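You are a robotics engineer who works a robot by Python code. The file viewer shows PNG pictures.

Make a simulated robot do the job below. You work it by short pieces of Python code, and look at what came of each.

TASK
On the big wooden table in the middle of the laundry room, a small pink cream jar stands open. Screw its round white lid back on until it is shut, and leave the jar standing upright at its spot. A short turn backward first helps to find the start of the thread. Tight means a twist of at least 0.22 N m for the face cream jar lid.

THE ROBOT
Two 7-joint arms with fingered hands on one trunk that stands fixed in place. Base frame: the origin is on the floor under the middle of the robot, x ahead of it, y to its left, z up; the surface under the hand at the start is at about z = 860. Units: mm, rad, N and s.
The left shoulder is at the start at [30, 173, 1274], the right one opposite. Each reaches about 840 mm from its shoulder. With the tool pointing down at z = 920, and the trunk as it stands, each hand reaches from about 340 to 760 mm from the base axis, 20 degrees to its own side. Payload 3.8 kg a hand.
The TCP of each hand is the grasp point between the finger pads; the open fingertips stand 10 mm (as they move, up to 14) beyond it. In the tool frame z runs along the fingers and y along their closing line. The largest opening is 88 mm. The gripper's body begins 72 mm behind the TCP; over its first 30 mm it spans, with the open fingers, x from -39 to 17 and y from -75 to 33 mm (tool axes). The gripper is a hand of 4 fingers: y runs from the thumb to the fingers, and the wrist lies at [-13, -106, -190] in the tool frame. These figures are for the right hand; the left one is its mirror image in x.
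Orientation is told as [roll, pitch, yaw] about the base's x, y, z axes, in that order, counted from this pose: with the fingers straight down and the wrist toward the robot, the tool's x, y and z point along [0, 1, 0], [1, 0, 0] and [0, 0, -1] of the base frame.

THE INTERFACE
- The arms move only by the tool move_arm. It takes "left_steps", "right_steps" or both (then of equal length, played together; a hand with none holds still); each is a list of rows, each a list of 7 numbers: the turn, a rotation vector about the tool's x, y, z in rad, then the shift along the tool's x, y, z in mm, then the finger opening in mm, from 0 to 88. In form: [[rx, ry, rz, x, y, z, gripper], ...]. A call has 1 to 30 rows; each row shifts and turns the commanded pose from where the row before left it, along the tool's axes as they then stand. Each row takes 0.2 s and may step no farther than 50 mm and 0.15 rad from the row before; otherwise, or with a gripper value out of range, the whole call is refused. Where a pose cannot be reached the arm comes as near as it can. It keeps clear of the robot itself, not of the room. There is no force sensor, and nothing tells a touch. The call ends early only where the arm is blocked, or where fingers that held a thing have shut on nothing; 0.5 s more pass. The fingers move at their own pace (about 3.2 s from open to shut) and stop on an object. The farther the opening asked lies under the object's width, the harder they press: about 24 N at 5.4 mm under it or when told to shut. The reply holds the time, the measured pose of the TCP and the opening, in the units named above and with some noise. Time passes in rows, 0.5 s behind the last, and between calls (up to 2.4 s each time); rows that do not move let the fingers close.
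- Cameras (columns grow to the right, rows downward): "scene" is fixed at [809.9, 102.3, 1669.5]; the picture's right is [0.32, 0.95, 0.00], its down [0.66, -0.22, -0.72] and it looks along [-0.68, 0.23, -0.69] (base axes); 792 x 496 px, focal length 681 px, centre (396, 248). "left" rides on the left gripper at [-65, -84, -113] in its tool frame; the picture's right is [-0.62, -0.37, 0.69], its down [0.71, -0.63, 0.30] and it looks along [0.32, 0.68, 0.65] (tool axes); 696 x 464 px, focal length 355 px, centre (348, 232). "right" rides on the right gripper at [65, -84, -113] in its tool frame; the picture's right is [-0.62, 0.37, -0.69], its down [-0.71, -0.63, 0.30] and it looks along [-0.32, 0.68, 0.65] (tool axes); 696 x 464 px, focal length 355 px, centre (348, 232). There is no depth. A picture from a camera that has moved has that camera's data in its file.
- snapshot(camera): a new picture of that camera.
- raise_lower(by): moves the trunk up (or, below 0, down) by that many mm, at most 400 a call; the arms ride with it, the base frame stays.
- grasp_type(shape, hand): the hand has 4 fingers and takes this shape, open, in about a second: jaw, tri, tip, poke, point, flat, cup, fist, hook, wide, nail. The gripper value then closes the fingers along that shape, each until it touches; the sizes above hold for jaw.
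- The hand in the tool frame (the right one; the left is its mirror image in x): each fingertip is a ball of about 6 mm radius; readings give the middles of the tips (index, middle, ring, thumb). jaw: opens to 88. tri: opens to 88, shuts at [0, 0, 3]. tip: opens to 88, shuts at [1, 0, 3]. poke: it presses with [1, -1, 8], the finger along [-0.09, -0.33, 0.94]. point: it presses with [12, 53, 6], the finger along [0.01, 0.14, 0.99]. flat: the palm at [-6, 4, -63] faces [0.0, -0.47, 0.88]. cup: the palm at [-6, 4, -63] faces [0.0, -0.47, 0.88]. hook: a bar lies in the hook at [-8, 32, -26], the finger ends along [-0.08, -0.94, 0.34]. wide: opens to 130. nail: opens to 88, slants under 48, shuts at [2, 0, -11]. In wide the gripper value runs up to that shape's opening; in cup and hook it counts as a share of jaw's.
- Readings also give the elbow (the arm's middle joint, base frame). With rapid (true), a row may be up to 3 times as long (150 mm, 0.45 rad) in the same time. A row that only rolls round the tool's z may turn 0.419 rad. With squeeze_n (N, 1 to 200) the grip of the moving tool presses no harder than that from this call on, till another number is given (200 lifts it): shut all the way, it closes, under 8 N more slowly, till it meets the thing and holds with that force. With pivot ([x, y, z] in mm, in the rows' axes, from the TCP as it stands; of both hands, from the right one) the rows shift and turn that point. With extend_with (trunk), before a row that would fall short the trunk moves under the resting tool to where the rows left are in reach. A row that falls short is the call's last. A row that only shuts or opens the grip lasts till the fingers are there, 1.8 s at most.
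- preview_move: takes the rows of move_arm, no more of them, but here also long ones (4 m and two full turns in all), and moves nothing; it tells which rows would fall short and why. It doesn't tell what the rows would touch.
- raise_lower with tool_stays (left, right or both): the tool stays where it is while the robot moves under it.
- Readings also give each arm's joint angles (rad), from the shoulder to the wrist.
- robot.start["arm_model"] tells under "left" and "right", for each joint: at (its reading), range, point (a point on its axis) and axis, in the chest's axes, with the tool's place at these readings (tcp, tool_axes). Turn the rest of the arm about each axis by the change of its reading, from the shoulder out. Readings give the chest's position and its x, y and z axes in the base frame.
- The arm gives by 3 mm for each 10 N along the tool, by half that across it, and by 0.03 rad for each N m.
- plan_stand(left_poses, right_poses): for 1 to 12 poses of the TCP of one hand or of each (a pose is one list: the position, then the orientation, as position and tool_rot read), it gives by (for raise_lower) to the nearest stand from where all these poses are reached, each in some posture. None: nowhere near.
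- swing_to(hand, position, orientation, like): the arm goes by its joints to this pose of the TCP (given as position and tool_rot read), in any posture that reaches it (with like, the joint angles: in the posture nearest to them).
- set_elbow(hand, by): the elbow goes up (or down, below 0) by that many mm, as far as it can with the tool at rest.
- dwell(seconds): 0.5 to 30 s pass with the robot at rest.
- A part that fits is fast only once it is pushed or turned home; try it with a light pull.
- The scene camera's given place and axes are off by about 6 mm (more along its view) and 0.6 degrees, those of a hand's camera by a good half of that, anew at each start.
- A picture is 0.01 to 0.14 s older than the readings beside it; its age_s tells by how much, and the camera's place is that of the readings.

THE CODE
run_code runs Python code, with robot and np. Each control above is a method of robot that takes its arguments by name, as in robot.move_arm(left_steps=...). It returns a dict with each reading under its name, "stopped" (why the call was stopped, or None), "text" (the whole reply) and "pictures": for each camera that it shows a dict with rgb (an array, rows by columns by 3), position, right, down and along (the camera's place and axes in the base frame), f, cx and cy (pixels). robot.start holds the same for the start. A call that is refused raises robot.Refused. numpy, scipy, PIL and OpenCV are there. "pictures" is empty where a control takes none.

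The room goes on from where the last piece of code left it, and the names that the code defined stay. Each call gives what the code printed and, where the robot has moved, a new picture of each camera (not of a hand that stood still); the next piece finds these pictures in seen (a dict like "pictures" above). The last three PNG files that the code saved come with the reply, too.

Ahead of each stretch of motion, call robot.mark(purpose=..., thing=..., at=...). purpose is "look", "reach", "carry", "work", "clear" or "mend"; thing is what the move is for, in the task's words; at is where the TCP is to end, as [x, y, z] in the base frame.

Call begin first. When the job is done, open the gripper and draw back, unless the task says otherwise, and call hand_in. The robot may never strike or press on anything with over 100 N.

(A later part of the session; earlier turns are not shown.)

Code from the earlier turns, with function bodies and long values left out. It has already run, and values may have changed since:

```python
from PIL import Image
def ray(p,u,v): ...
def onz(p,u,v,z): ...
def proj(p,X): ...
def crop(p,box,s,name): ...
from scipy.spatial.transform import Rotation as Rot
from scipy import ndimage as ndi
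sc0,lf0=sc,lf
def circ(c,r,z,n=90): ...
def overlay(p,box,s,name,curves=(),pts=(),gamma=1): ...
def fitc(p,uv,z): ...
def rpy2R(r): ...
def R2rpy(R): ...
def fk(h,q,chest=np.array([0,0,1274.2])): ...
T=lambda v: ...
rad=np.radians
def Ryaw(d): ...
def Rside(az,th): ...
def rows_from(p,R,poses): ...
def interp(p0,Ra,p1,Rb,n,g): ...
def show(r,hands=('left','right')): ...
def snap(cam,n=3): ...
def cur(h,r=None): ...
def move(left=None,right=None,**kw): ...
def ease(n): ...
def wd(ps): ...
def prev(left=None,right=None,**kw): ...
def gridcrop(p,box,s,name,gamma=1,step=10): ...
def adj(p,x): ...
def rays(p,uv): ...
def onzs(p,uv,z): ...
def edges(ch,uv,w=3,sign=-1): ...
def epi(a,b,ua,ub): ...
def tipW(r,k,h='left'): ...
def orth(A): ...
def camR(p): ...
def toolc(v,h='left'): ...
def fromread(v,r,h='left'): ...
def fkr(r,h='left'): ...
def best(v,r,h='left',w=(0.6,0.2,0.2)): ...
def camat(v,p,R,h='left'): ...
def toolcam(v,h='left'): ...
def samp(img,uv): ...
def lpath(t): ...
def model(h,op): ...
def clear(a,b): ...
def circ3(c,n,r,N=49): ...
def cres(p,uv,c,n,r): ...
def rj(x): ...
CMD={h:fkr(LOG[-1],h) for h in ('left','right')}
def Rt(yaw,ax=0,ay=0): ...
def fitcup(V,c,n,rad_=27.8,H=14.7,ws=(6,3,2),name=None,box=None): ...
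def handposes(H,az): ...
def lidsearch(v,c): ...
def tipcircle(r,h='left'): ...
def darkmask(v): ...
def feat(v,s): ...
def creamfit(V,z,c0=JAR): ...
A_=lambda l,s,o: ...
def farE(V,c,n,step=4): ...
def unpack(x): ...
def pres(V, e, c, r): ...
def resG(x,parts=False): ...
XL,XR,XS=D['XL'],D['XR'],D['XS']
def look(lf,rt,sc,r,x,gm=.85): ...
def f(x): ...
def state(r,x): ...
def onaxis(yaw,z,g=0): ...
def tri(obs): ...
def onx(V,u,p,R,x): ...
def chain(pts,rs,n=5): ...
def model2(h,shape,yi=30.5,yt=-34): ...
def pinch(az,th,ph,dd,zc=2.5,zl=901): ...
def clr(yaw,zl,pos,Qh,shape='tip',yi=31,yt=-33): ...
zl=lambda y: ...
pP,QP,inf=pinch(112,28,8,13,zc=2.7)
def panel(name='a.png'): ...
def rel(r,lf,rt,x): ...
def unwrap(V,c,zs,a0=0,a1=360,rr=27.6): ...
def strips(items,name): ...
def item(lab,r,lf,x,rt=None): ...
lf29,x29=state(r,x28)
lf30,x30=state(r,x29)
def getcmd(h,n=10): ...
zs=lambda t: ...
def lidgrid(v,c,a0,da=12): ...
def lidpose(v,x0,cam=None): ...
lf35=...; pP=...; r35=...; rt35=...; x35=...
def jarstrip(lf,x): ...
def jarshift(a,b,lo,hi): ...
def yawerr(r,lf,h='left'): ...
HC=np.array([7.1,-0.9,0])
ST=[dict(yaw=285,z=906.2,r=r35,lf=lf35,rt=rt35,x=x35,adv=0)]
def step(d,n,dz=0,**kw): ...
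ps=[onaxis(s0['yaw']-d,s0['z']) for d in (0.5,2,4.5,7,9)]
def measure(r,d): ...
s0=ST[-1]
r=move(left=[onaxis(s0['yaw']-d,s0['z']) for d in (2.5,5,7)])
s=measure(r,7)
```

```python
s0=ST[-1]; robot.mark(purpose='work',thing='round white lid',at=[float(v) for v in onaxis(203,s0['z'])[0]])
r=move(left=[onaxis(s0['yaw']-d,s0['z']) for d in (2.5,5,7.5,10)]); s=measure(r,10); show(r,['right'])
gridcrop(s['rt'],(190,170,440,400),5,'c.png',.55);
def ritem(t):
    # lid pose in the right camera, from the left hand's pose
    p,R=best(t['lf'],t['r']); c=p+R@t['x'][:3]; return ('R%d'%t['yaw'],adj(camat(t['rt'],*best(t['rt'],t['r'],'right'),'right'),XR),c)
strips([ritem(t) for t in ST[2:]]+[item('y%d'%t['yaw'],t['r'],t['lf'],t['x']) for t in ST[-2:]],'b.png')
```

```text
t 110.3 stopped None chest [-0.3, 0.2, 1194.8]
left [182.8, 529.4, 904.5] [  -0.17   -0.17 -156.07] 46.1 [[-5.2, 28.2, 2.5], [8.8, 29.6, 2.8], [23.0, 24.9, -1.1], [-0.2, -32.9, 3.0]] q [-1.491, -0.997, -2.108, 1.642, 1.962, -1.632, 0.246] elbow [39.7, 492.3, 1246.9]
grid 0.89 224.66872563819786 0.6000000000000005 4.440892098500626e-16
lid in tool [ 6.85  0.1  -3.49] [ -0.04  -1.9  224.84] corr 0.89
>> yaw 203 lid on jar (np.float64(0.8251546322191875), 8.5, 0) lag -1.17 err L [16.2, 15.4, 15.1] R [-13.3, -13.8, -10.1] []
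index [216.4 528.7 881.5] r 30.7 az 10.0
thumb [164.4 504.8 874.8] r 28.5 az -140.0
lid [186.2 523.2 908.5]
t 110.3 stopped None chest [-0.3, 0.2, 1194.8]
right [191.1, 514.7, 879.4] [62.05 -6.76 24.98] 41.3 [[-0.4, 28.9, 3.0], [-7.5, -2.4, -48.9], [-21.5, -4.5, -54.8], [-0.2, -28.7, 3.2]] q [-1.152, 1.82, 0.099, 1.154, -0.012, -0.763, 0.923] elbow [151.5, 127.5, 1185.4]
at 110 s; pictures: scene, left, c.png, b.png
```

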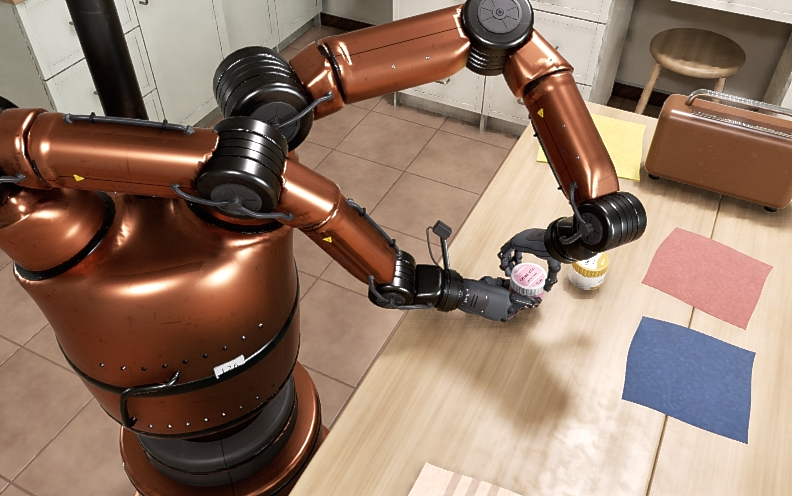

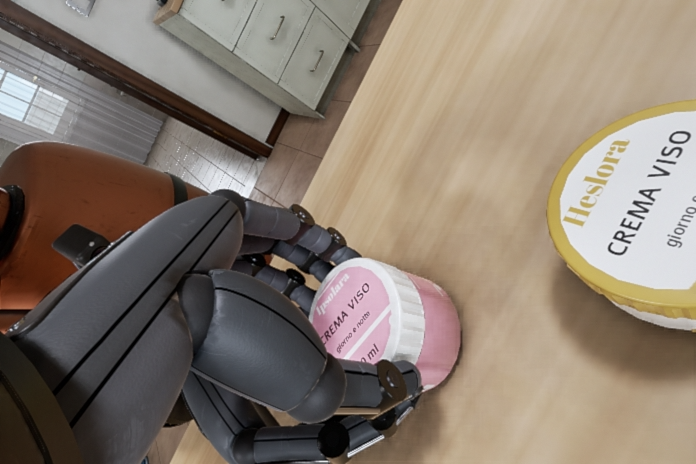

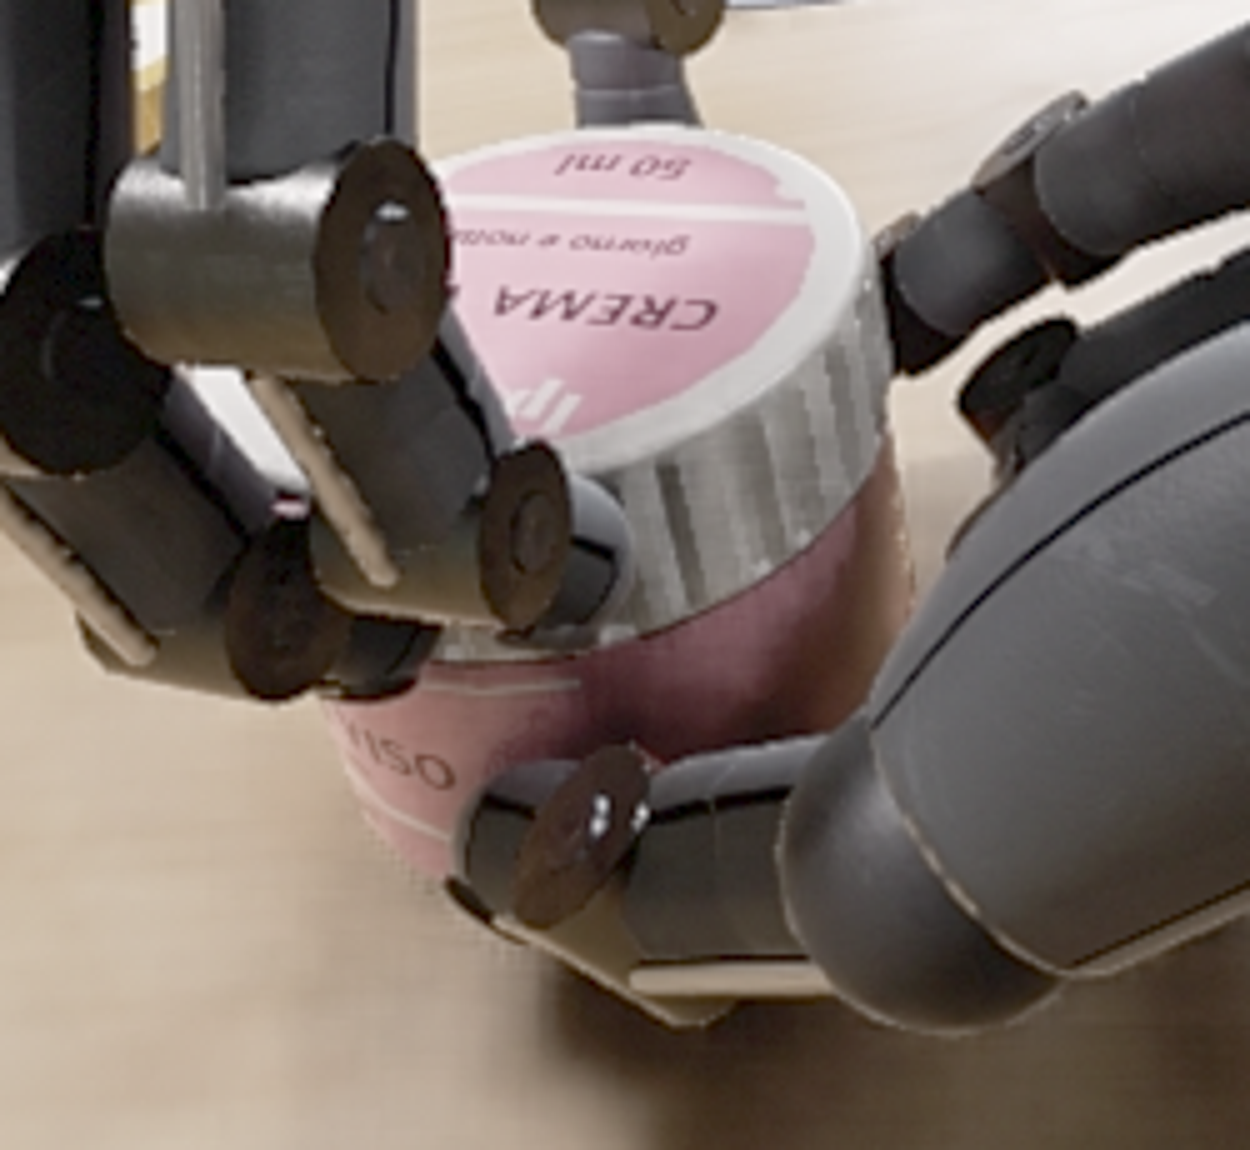

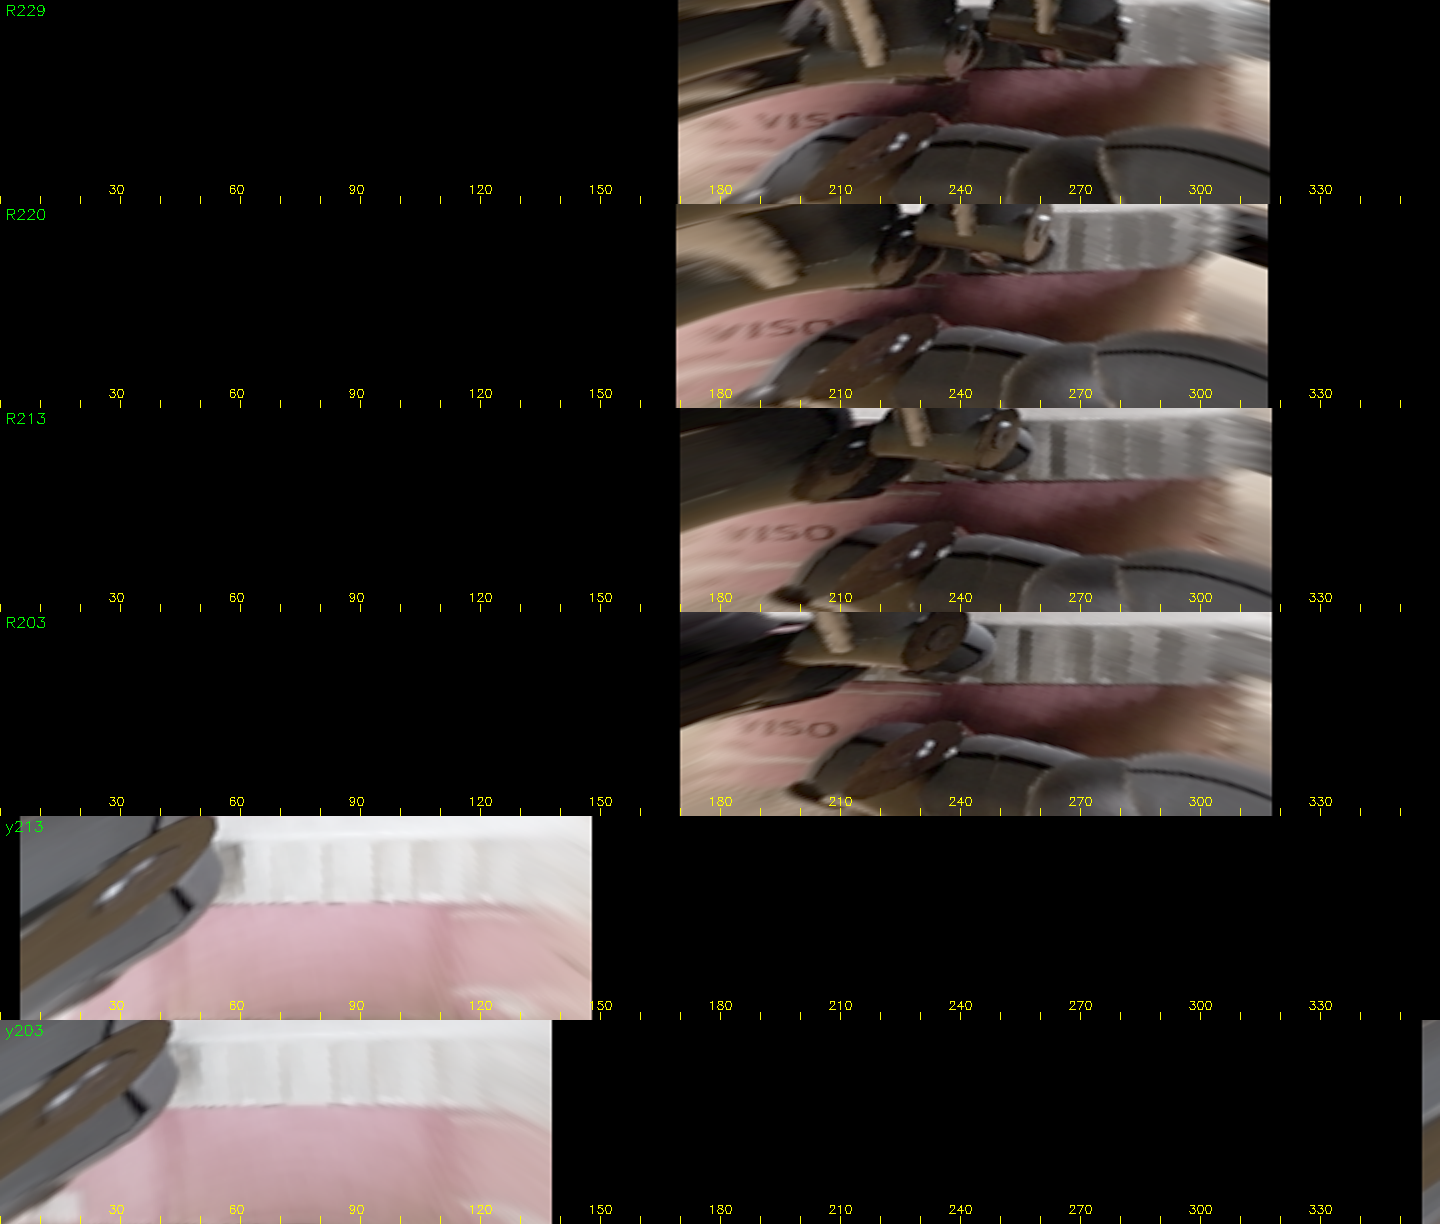

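```python
s0=ST[-1]; dv=np.array([np.cos(rad(112)),np.sin(rad(112)),0]); end=pP-dv*85+[15,0,40]
RPs=[(pP,QP,80)]+[(pP-dv*85*t+np.array([15*t*t,0,40*t**1.6]),QP,80) for t in ease(7)]
LPs=[onaxis(s0['yaw'],s0['z'])]+[onaxis(s0['yaw']+22*t,s0['z']-.4*t) for t in ease(7)]
print([round(clr(s0['yaw']+22*t,905,b[0],QP,yi=44,yt=-46)) for t,b in zip(np.r_[0,ease(7)],RPs)])
if prev(left=LPs,right=RPs):
    robot.mark(purpose='clear',thing='small pink cream jar',at=[float(v) for v in end])
    r=move(left=LPs[:1],right=RPs[:1],squeeze_n=7)
    if r['right_fingertips'][0][1]>37 and r['right_fingertips'][3][1]<-37:
        r=move(left=LPs[1:],right=RPs[1:])
    r40=r; lf40,rt40=snap('left',2),snap('right',2); x40=lidpose(lf40,lidgrid(lf40,s0['x'][:3],228,8))
    print('lid on jar since tightening',jarshift(jarstrip(s0['lf'],s0['x']),jarstrip(lf40,x40),-25,10),yawerr(r,lf40),yawerr(r,rt40,'right'))
    strips([item('y203',s0['r'],s0['lf'],s0['x']),item('now',r40,lf40,x40)],'b.png')
```

```text
[10, 15, 24, 26, 32, 39, 48, 54]
every row is in reach
left fingertips at the last pose, as now bent (base frame): [[160.0, 511.0, 901.0], [168.0, 499.0, 901.0], [182.0, 493.0, 904.0], [206.0, 551.0, 901.0]]
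right fingertips at the last pose, as now bent (base frame): [[263.0, 451.0, 920.0], [254.0, 393.0, 935.0], [258.0, 382.0, 926.0], [211.0, 427.0, 914.0]]
t 111.8 stopped None chest [-0.3, 0.4, 1194.8]
left [185.7, 527.7, 904.6] [  -0.06   -0.23 -157.22] 48.4 [[-6.6, 27.4, 2.8], [8.3, 30.4, 3.5], [22.2, 26.8, -0.5], [0.9, -34.8, 1.9]] q [-1.496, -0.998, -2.108, 1.646, 1.955, -1.634, 0.236] elbow [41.4, 488.8, 1249.6]
right [190.9, 516.2, 879.6] [61.99 -6.88 25.78] 77.2 [[-0.3, 46.0, 3.1], [-6.3, -3.2, -40.4], [-21.6, -6.2, -47.5], [1.5, -47.6, 1.8]] q [-1.15, 1.824, 0.099, 1.145, -0.033, -0.756, 0.93] elbow [151.8, 124.1, 1182.3]
t 113.7 stopped None chest [0.4, 0.5, 1194.5]
left [181.8, 527.2, 904.2] [   0.06   -0.34 -135.22] 49.1 [[-5.2, 27.3, 3.1], [10.0, 29.4, 3.0], [23.1, 24.9, 1.3], [-1.8, -35.3, 2.3]] q [-1.44, -1.028, -2.075, 1.555, 2.121, -1.613, 0.45] elbow [25.0, 495.9, 1241.5]
right [237.3, 435.7, 919.8] [61.99 -6.88 25.78] 76.8 [[-0.3, 46.0, 3.1], [-6.3, -3.2, -40.4], [-21.6, -6.2, -47.5], [-1.0, -47.3, 1.6]] q [-1.009, 1.578, 0.037, 1.573, -0.19, -0.934, 0.997] elbow [199.4, 93.3, 1251.6]
grid 0.88 228.0 4.440892098500626e-16 -0.5999999999999996
lid in tool [ 7.3  -0.25 -3.22] [  0.06  -0.2  227.9 ] corr 0.88
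lid on jar since tightening (np.float64(0.8291360045345482), 0.25, 0) [-3.8, -4.2, -3.9] [0.6, 1.9, 3.6]
at 114 s; pictures: scene, right, left, b.png
```

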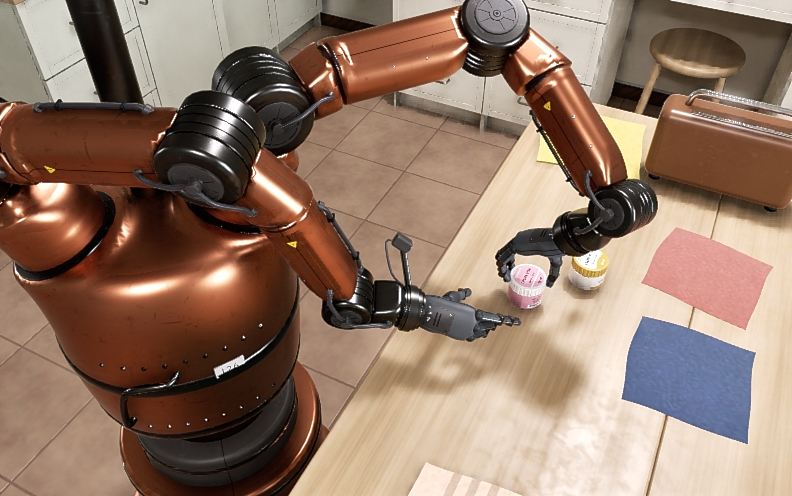

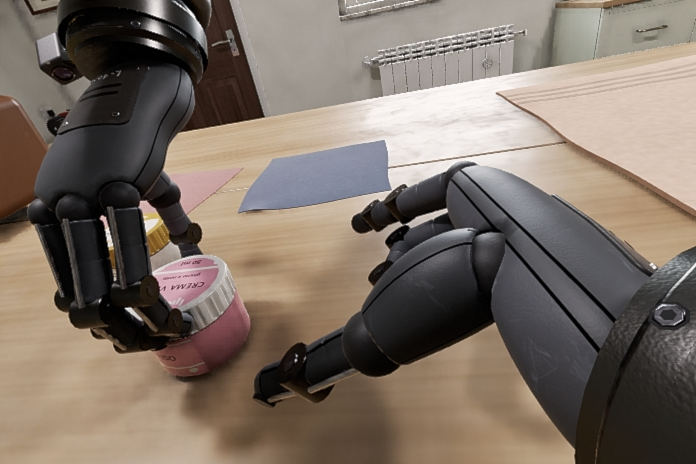

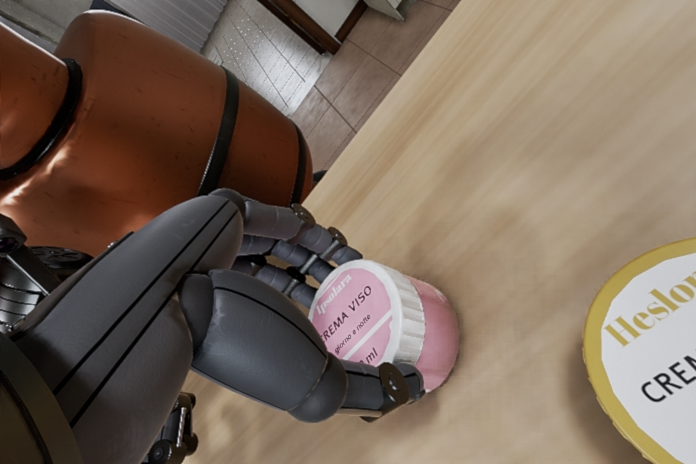

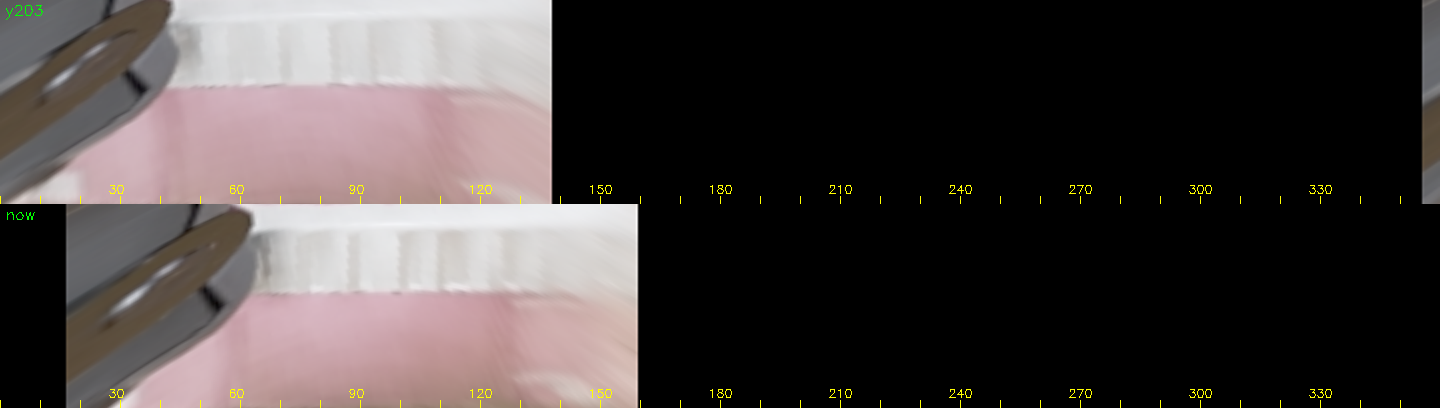

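```python
p0,Ql=CMD['left']; q0,Qr=CMD['right']
LPs=[(p0,Ql,80)]+[(p0+np.array([0,0,120*t]),Ql,88) for t in ease(7)]
RPs=[(q0,Qr,80)]+[(q0+np.array([55,-45,55])*t,Qr,88) for t in ease(7)]
if prev(left=LPs,right=RPs):
    robot.mark(purpose='clear',thing='round white lid',at=[float(v) for v in LPs[-1][0]])
    r=move(left=LPs[:1])
    if r['left_opening']>66: r=move(left=LPs[1:],right=RPs[1:])
    lf41,rt41,sc41=snap('left'),snap('right'),snap('scene')
    Va=adj(camat(lf41,*best(lf41,r)),XL); Vb=adj(camat(rt41,*best(rt41,r,'right'),'right'),XR)
    ims=[]
    for V,w,k in ((Va,60,5),(Vb,60,5),(adj(sc41,XS),30,10)):
        u=proj(V,[187,523,885]).astype(int); ims.append(gridcrop(V,(u[0]-w,u[1]-w,u[0]+w,u[1]+w),k,None,.9))
    Image.fromarray(np.hstack(ims)).save('a.png')
    Image.fromarray(np.hstack([gridcrop(v,(400,90,792,496),2,None) for v in (sc0,sc41)])).save('b.png')
    fitcup(Va,[187.5,523.5,908],(0,0,1),rad_=28)
```

```text
every row is in reach
left fingertips at the last pose, as now bent (base frame): [[160.0, 511.0, 1021.0], [169.0, 499.0, 1021.0], [181.0, 492.0, 1023.0], [206.0, 552.0, 1021.0]]
right fingertips at the last pose, as now bent (base frame): [[333.0, 414.0, 978.0], [305.0, 355.0, 986.0], [309.0, 343.0, 977.0], [250.0, 373.0, 967.0]]
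t 115.0 stopped None chest [0.4, 0.5, 1194.5]
left [182.3, 527.7, 904.6] [   0.11   -0.29 -135.22] 80.2 [[-4.5, 46.8, 3.5], [9.5, 45.8, 3.9], [23.3, 45.7, 0.3], [-0.4, -47.4, 2.9]] q [-1.442, -1.028, -2.075, 1.552, 2.121, -1.614, 0.447] elbow [25.0, 495.9, 1241.5]
t 116.9 stopped None chest [0.3, -0.1, 1193.1]
left [183.4, 526.1, 1024.5] [   0.23   -0.29 -135.22] 82.0 [[-5.0, 47.6, 2.5], [10.6, 50.2, 3.8], [22.9, 49.6, 0.0], [0.5, -49.6, 0.4]] q [-1.356, -0.796, -1.916, 1.607, 2.304, -1.761, 0.428] elbow [12.3, 472.9, 1313.8]
right [292.5, 390.9, 972.6] [61.99 -6.88 25.78] 77.9 [[0.3, 48.9, 1.6], [-6.3, -3.2, -40.4], [-21.6, -6.2, -47.5], [-0.6, -51.6, 1.0]] q [-0.878, 1.375, 0.0, 1.731, -0.356, -0.901, 1.056] elbow [235.8, 49.6, 1304.9]
cup [189.07 523.61 908.76] [ 0.004 -0.02   1.   ] n 93 35 med 0.15
at 117 s; pictures: scene, right, left, a.png, b.png
```

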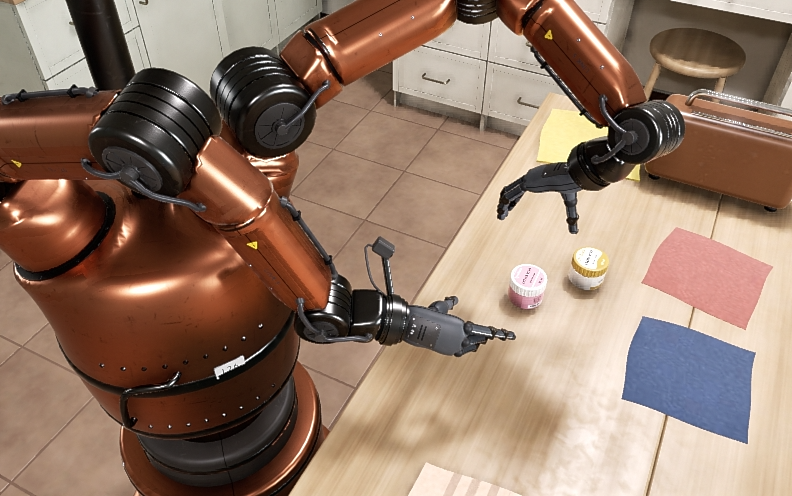

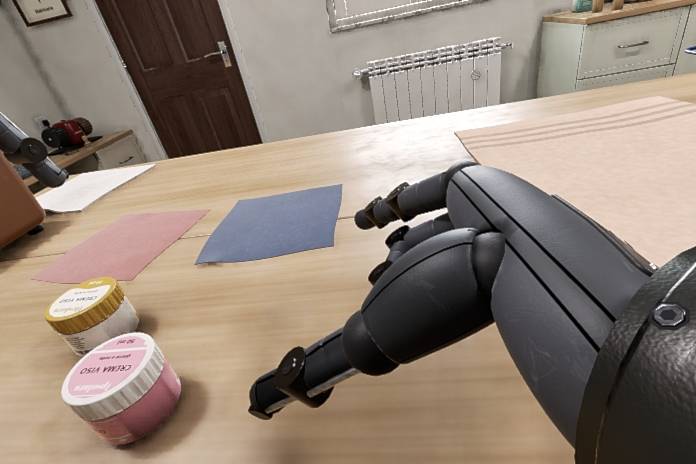

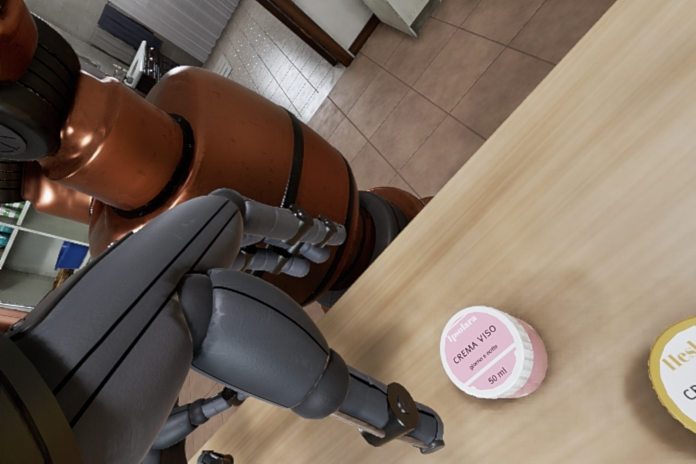

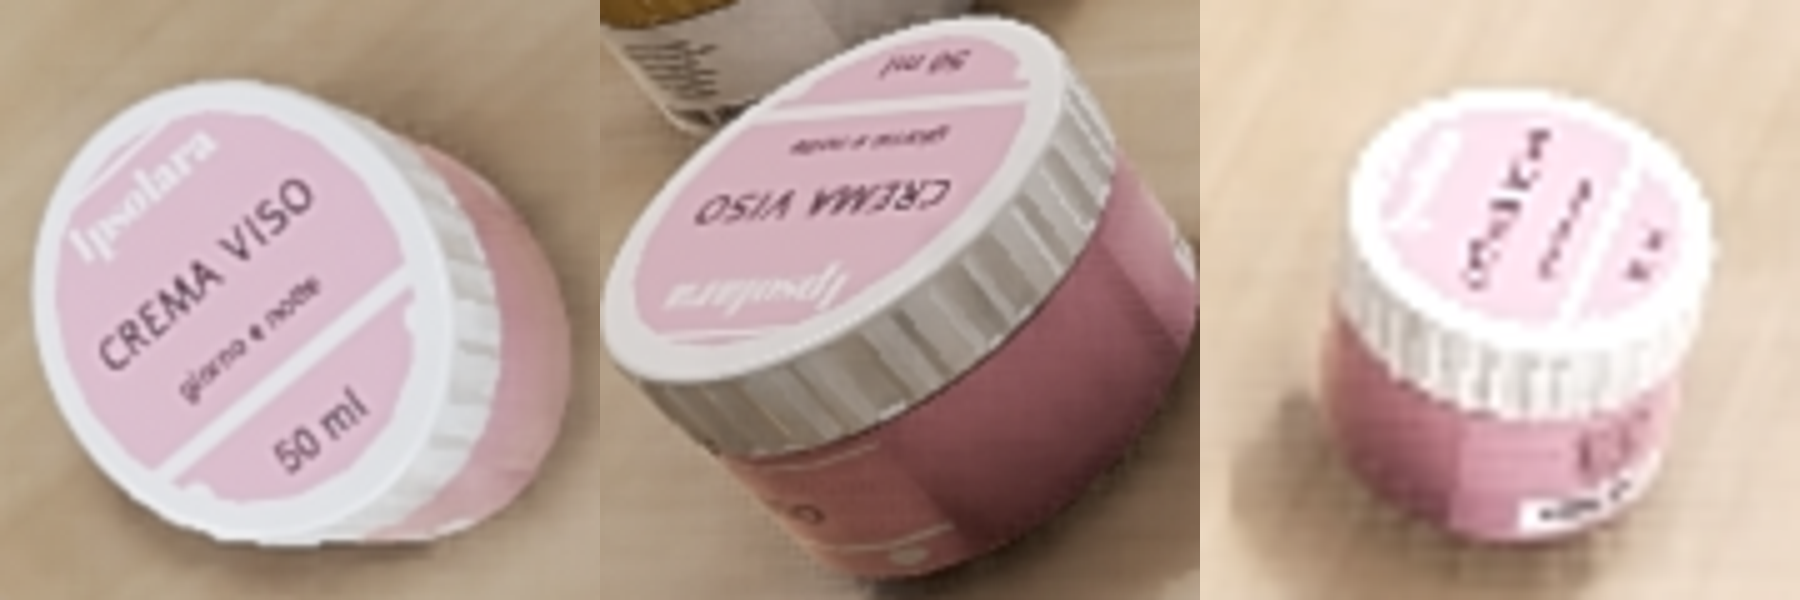

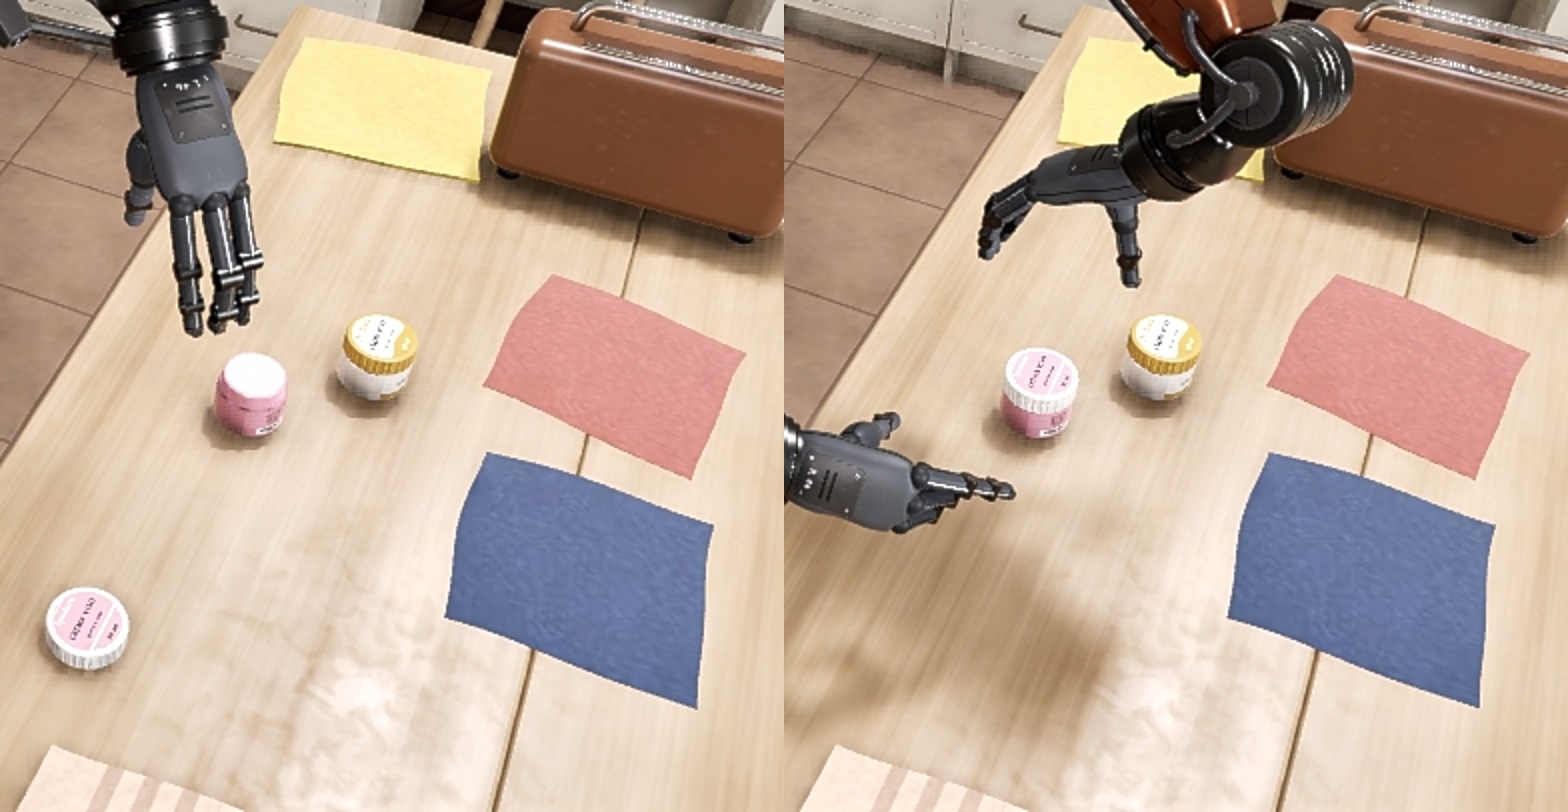

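Request:
hand_in()

```text
Handed in.
```

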